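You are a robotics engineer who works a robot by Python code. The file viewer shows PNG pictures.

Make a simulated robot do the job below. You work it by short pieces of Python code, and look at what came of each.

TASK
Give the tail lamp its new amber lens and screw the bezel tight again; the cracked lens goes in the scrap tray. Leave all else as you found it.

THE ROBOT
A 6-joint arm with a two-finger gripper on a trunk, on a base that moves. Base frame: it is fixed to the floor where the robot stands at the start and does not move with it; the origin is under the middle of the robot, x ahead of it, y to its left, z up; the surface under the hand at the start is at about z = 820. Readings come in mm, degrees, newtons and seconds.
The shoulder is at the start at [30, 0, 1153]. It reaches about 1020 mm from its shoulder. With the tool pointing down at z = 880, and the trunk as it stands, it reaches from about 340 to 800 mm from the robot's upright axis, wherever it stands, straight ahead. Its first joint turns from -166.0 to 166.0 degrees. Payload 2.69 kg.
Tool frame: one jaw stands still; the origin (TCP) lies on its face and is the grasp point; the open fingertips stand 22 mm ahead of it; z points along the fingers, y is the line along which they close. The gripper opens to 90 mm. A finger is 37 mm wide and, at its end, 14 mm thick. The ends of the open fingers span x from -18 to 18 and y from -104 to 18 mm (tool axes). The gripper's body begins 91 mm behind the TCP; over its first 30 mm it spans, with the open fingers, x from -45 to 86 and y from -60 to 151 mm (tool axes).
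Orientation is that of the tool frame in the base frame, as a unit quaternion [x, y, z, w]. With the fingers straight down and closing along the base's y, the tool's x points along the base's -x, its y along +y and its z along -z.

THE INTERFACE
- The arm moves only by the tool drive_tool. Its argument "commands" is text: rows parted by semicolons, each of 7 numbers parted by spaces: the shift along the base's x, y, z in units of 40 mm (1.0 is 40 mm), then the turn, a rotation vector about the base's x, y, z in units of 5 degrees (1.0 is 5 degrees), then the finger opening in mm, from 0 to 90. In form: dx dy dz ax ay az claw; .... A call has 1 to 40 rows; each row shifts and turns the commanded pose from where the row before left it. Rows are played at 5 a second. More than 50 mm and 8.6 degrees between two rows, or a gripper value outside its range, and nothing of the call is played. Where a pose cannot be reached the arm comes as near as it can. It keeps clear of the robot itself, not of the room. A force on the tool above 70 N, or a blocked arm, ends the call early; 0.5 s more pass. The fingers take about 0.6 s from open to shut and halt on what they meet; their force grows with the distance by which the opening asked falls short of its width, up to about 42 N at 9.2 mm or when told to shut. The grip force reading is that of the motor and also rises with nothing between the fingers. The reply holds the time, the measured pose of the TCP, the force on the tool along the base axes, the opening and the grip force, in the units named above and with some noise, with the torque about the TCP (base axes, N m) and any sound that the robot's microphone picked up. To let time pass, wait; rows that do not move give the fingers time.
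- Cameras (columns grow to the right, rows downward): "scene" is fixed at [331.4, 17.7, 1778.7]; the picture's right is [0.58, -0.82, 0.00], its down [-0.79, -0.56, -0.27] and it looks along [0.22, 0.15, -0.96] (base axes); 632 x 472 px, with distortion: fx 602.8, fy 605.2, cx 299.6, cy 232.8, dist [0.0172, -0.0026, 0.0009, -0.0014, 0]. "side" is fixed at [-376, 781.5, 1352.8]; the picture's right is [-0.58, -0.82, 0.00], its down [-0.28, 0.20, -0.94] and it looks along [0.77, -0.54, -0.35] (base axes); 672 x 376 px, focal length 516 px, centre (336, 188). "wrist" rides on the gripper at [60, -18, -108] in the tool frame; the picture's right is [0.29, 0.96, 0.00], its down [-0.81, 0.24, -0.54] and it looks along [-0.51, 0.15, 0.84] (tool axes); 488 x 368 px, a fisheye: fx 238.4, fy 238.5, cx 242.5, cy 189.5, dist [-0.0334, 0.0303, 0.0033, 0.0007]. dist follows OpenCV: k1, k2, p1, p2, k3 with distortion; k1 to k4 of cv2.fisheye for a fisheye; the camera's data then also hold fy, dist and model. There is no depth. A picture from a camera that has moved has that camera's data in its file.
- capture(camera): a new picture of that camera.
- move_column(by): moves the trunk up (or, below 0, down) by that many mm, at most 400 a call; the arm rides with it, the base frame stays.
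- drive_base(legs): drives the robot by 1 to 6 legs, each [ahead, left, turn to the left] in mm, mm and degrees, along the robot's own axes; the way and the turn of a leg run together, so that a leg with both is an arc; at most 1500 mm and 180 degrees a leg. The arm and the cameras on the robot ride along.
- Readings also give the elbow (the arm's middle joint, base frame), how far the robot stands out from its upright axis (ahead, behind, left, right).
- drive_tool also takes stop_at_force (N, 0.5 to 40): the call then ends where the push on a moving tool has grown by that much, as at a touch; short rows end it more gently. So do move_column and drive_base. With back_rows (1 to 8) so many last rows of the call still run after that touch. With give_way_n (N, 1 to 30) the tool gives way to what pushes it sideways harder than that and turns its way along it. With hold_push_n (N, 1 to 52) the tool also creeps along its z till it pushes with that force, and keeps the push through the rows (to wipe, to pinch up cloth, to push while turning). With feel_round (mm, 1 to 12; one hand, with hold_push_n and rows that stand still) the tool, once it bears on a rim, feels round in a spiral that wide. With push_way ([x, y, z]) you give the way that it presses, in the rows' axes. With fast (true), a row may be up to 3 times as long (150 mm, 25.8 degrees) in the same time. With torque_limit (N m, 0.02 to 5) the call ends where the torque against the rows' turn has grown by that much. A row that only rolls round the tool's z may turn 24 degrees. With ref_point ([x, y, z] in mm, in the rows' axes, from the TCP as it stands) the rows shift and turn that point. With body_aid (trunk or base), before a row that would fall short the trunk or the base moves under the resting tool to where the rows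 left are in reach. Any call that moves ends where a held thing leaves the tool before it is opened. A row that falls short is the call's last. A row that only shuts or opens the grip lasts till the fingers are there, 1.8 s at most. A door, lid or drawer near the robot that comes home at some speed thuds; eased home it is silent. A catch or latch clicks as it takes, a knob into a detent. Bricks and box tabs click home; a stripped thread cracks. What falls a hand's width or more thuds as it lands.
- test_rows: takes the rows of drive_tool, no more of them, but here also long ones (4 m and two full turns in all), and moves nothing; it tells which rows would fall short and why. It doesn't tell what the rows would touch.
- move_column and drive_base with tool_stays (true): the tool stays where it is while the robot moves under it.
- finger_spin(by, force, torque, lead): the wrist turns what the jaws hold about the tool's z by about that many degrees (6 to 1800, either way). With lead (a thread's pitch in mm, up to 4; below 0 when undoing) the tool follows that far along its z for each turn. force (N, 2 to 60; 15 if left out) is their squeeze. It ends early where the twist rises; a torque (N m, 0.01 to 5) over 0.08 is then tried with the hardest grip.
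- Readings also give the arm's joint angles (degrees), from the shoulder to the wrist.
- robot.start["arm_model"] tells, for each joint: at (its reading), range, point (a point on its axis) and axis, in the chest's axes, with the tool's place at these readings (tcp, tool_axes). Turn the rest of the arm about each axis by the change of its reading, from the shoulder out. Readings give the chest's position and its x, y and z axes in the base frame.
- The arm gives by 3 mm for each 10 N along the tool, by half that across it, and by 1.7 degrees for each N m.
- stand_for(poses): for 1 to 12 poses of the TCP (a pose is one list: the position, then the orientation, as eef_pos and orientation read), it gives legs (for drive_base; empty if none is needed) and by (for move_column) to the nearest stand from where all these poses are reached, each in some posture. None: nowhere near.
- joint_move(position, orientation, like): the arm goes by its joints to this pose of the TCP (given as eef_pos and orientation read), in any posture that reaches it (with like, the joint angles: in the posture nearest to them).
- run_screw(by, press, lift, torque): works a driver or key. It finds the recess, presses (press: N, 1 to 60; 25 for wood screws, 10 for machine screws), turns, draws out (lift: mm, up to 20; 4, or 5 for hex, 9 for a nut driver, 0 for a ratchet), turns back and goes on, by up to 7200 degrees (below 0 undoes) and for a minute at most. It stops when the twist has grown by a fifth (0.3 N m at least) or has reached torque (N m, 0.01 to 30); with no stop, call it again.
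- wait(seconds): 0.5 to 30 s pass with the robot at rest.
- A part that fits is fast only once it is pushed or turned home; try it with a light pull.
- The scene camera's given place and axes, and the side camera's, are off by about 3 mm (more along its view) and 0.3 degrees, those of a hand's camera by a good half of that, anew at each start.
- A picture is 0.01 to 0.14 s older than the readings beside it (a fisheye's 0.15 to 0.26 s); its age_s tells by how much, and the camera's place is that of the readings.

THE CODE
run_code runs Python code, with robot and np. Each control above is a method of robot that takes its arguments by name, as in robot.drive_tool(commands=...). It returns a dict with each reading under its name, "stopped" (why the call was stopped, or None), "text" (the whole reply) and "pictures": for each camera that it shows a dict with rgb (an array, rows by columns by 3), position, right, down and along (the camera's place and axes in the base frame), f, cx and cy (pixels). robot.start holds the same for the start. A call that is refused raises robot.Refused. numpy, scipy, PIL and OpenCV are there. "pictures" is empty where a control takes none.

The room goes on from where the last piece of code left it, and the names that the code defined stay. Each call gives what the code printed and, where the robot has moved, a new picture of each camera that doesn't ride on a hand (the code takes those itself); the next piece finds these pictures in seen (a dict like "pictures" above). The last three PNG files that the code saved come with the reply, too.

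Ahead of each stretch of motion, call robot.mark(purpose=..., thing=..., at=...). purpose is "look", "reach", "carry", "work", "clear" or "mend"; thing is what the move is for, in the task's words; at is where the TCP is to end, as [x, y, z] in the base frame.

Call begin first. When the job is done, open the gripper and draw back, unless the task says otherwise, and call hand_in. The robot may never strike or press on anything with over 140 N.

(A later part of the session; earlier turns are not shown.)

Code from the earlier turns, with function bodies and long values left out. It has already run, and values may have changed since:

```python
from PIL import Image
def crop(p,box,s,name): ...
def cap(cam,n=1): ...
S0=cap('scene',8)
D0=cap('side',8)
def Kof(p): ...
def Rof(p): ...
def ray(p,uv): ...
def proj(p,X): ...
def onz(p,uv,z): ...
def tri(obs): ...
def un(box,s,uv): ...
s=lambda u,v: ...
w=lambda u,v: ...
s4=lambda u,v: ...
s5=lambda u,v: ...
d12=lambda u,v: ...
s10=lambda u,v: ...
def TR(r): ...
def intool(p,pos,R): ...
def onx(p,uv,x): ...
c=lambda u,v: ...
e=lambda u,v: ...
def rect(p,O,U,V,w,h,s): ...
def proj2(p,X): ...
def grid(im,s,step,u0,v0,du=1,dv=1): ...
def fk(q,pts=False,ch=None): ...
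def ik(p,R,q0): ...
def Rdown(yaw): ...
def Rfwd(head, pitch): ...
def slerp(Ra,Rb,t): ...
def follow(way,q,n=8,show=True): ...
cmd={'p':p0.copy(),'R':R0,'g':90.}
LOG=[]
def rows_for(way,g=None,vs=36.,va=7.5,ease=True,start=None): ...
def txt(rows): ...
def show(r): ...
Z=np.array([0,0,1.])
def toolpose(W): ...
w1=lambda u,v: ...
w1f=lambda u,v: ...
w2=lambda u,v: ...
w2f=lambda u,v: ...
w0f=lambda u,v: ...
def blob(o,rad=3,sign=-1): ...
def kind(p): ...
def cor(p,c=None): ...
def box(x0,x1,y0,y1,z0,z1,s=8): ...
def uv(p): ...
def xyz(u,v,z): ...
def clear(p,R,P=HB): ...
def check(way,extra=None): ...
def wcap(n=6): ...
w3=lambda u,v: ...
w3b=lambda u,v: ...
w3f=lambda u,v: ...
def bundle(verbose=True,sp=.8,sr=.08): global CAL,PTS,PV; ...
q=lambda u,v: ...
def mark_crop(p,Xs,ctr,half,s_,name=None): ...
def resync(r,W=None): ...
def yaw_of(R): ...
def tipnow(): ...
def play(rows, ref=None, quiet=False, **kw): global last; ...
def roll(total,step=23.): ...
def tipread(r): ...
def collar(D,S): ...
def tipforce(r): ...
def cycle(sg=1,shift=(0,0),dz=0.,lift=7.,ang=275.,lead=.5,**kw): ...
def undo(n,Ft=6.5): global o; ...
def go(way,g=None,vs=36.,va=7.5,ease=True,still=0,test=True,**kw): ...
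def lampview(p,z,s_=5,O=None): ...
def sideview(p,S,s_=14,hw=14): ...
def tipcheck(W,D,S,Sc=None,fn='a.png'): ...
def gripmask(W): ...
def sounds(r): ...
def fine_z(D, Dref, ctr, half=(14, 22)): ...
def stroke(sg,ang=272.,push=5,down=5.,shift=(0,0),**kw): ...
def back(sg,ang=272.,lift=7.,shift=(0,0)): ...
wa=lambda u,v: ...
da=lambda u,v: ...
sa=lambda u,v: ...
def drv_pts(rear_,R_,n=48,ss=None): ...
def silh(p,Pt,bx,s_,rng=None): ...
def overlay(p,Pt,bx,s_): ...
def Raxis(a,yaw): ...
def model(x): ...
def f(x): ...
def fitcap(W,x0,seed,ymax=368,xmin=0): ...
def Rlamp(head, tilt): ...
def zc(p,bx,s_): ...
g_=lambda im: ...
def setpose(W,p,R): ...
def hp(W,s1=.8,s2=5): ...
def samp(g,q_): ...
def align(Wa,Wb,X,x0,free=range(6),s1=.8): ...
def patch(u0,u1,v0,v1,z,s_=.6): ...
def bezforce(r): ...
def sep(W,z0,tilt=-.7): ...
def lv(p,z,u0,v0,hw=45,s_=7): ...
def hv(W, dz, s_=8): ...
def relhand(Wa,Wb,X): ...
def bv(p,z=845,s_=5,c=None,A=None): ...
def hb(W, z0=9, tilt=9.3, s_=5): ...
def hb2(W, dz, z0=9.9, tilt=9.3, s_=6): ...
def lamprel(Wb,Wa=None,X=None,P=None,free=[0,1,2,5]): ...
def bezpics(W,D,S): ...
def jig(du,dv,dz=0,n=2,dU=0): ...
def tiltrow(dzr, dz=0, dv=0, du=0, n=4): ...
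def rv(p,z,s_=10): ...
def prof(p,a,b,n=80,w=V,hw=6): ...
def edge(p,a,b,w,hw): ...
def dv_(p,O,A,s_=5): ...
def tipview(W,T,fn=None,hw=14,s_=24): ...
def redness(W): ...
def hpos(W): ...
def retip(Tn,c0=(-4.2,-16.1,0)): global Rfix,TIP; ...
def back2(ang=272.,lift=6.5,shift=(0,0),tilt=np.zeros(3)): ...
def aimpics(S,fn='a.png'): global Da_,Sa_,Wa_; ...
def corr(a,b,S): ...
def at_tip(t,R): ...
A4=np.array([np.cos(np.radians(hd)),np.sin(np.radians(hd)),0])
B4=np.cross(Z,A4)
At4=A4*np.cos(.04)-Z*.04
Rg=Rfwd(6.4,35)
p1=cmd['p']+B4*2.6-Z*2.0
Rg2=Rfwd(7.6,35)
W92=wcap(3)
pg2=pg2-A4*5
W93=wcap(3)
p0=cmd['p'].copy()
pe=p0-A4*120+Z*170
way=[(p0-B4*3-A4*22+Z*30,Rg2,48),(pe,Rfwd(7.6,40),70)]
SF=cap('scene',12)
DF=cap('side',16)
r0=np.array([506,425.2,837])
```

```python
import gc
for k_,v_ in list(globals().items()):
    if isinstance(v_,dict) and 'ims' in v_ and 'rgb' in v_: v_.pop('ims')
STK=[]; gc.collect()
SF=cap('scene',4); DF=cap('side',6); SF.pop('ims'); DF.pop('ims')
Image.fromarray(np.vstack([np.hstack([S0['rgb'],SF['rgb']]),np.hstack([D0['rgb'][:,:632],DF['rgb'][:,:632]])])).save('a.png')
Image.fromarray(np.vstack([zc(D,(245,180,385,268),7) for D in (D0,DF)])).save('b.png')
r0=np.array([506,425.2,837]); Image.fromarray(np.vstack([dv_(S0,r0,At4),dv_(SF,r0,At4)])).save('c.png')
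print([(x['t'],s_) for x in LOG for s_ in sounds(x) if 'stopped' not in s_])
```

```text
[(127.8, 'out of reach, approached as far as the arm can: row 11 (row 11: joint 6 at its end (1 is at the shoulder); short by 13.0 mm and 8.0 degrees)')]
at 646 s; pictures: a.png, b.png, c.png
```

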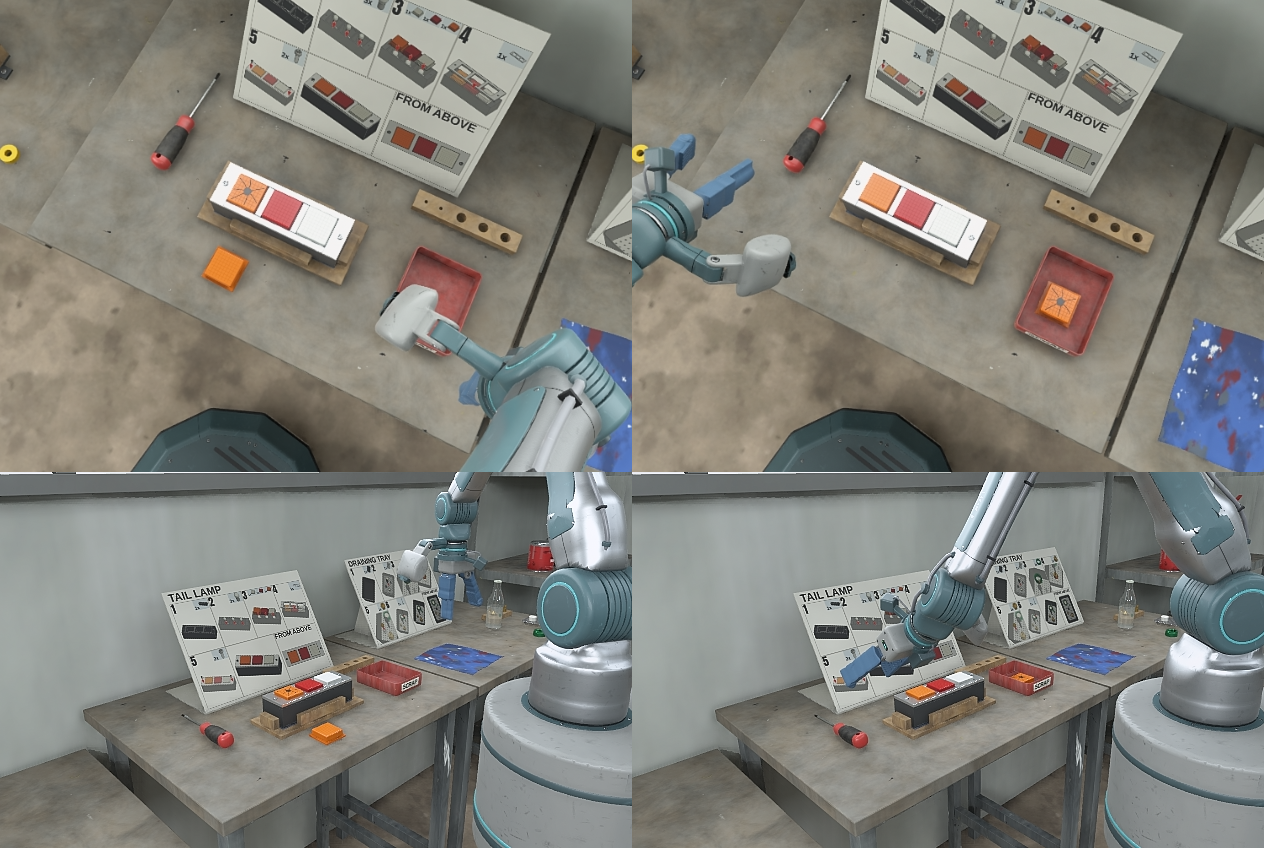

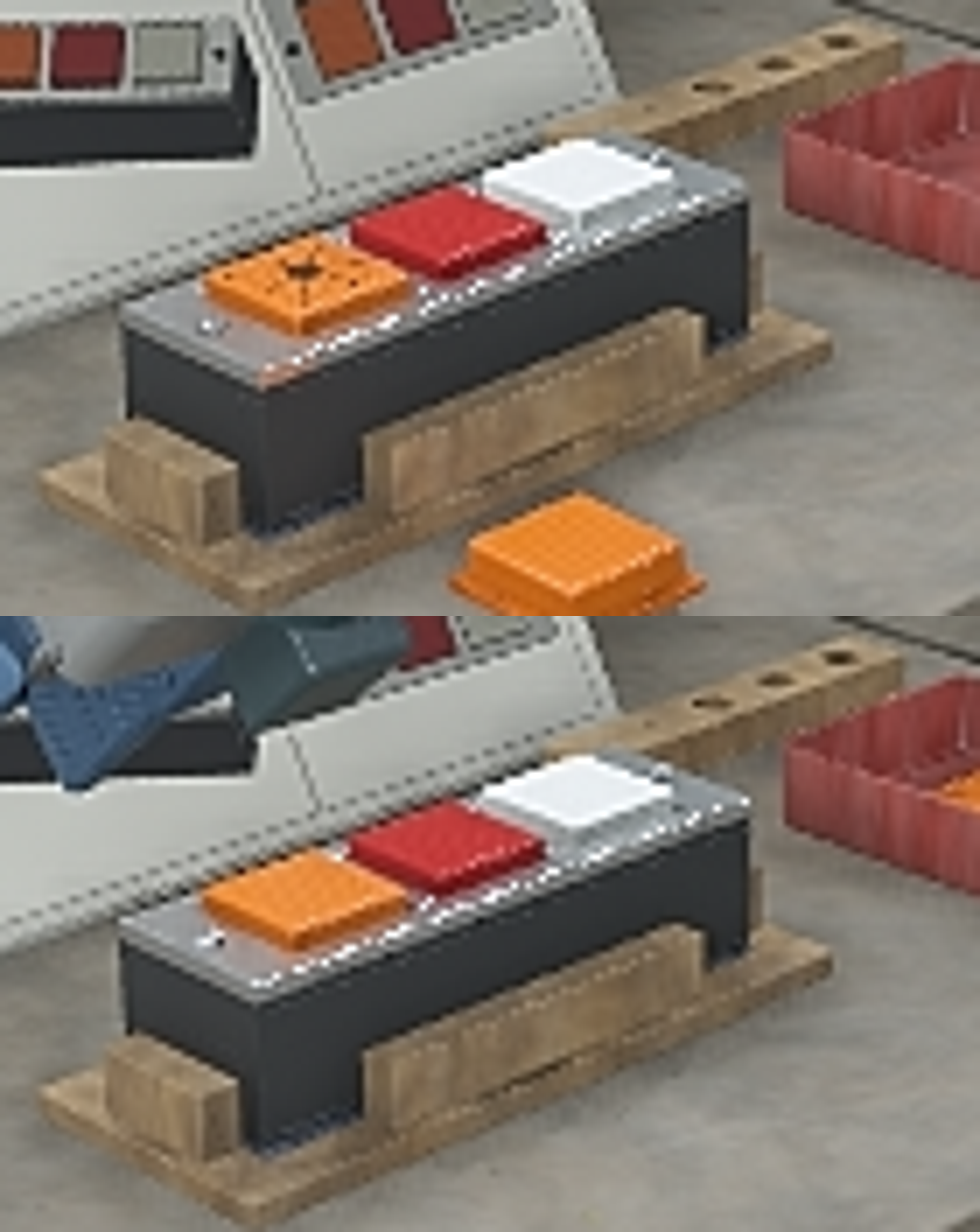

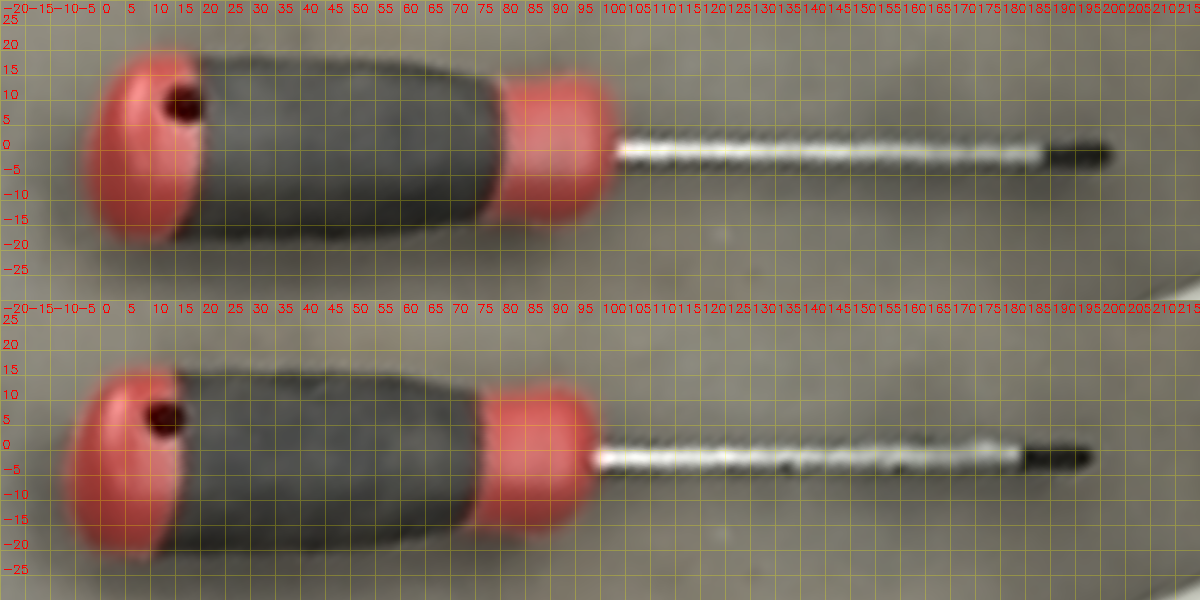

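Request:
hand_in()

```text
Handed in.
```

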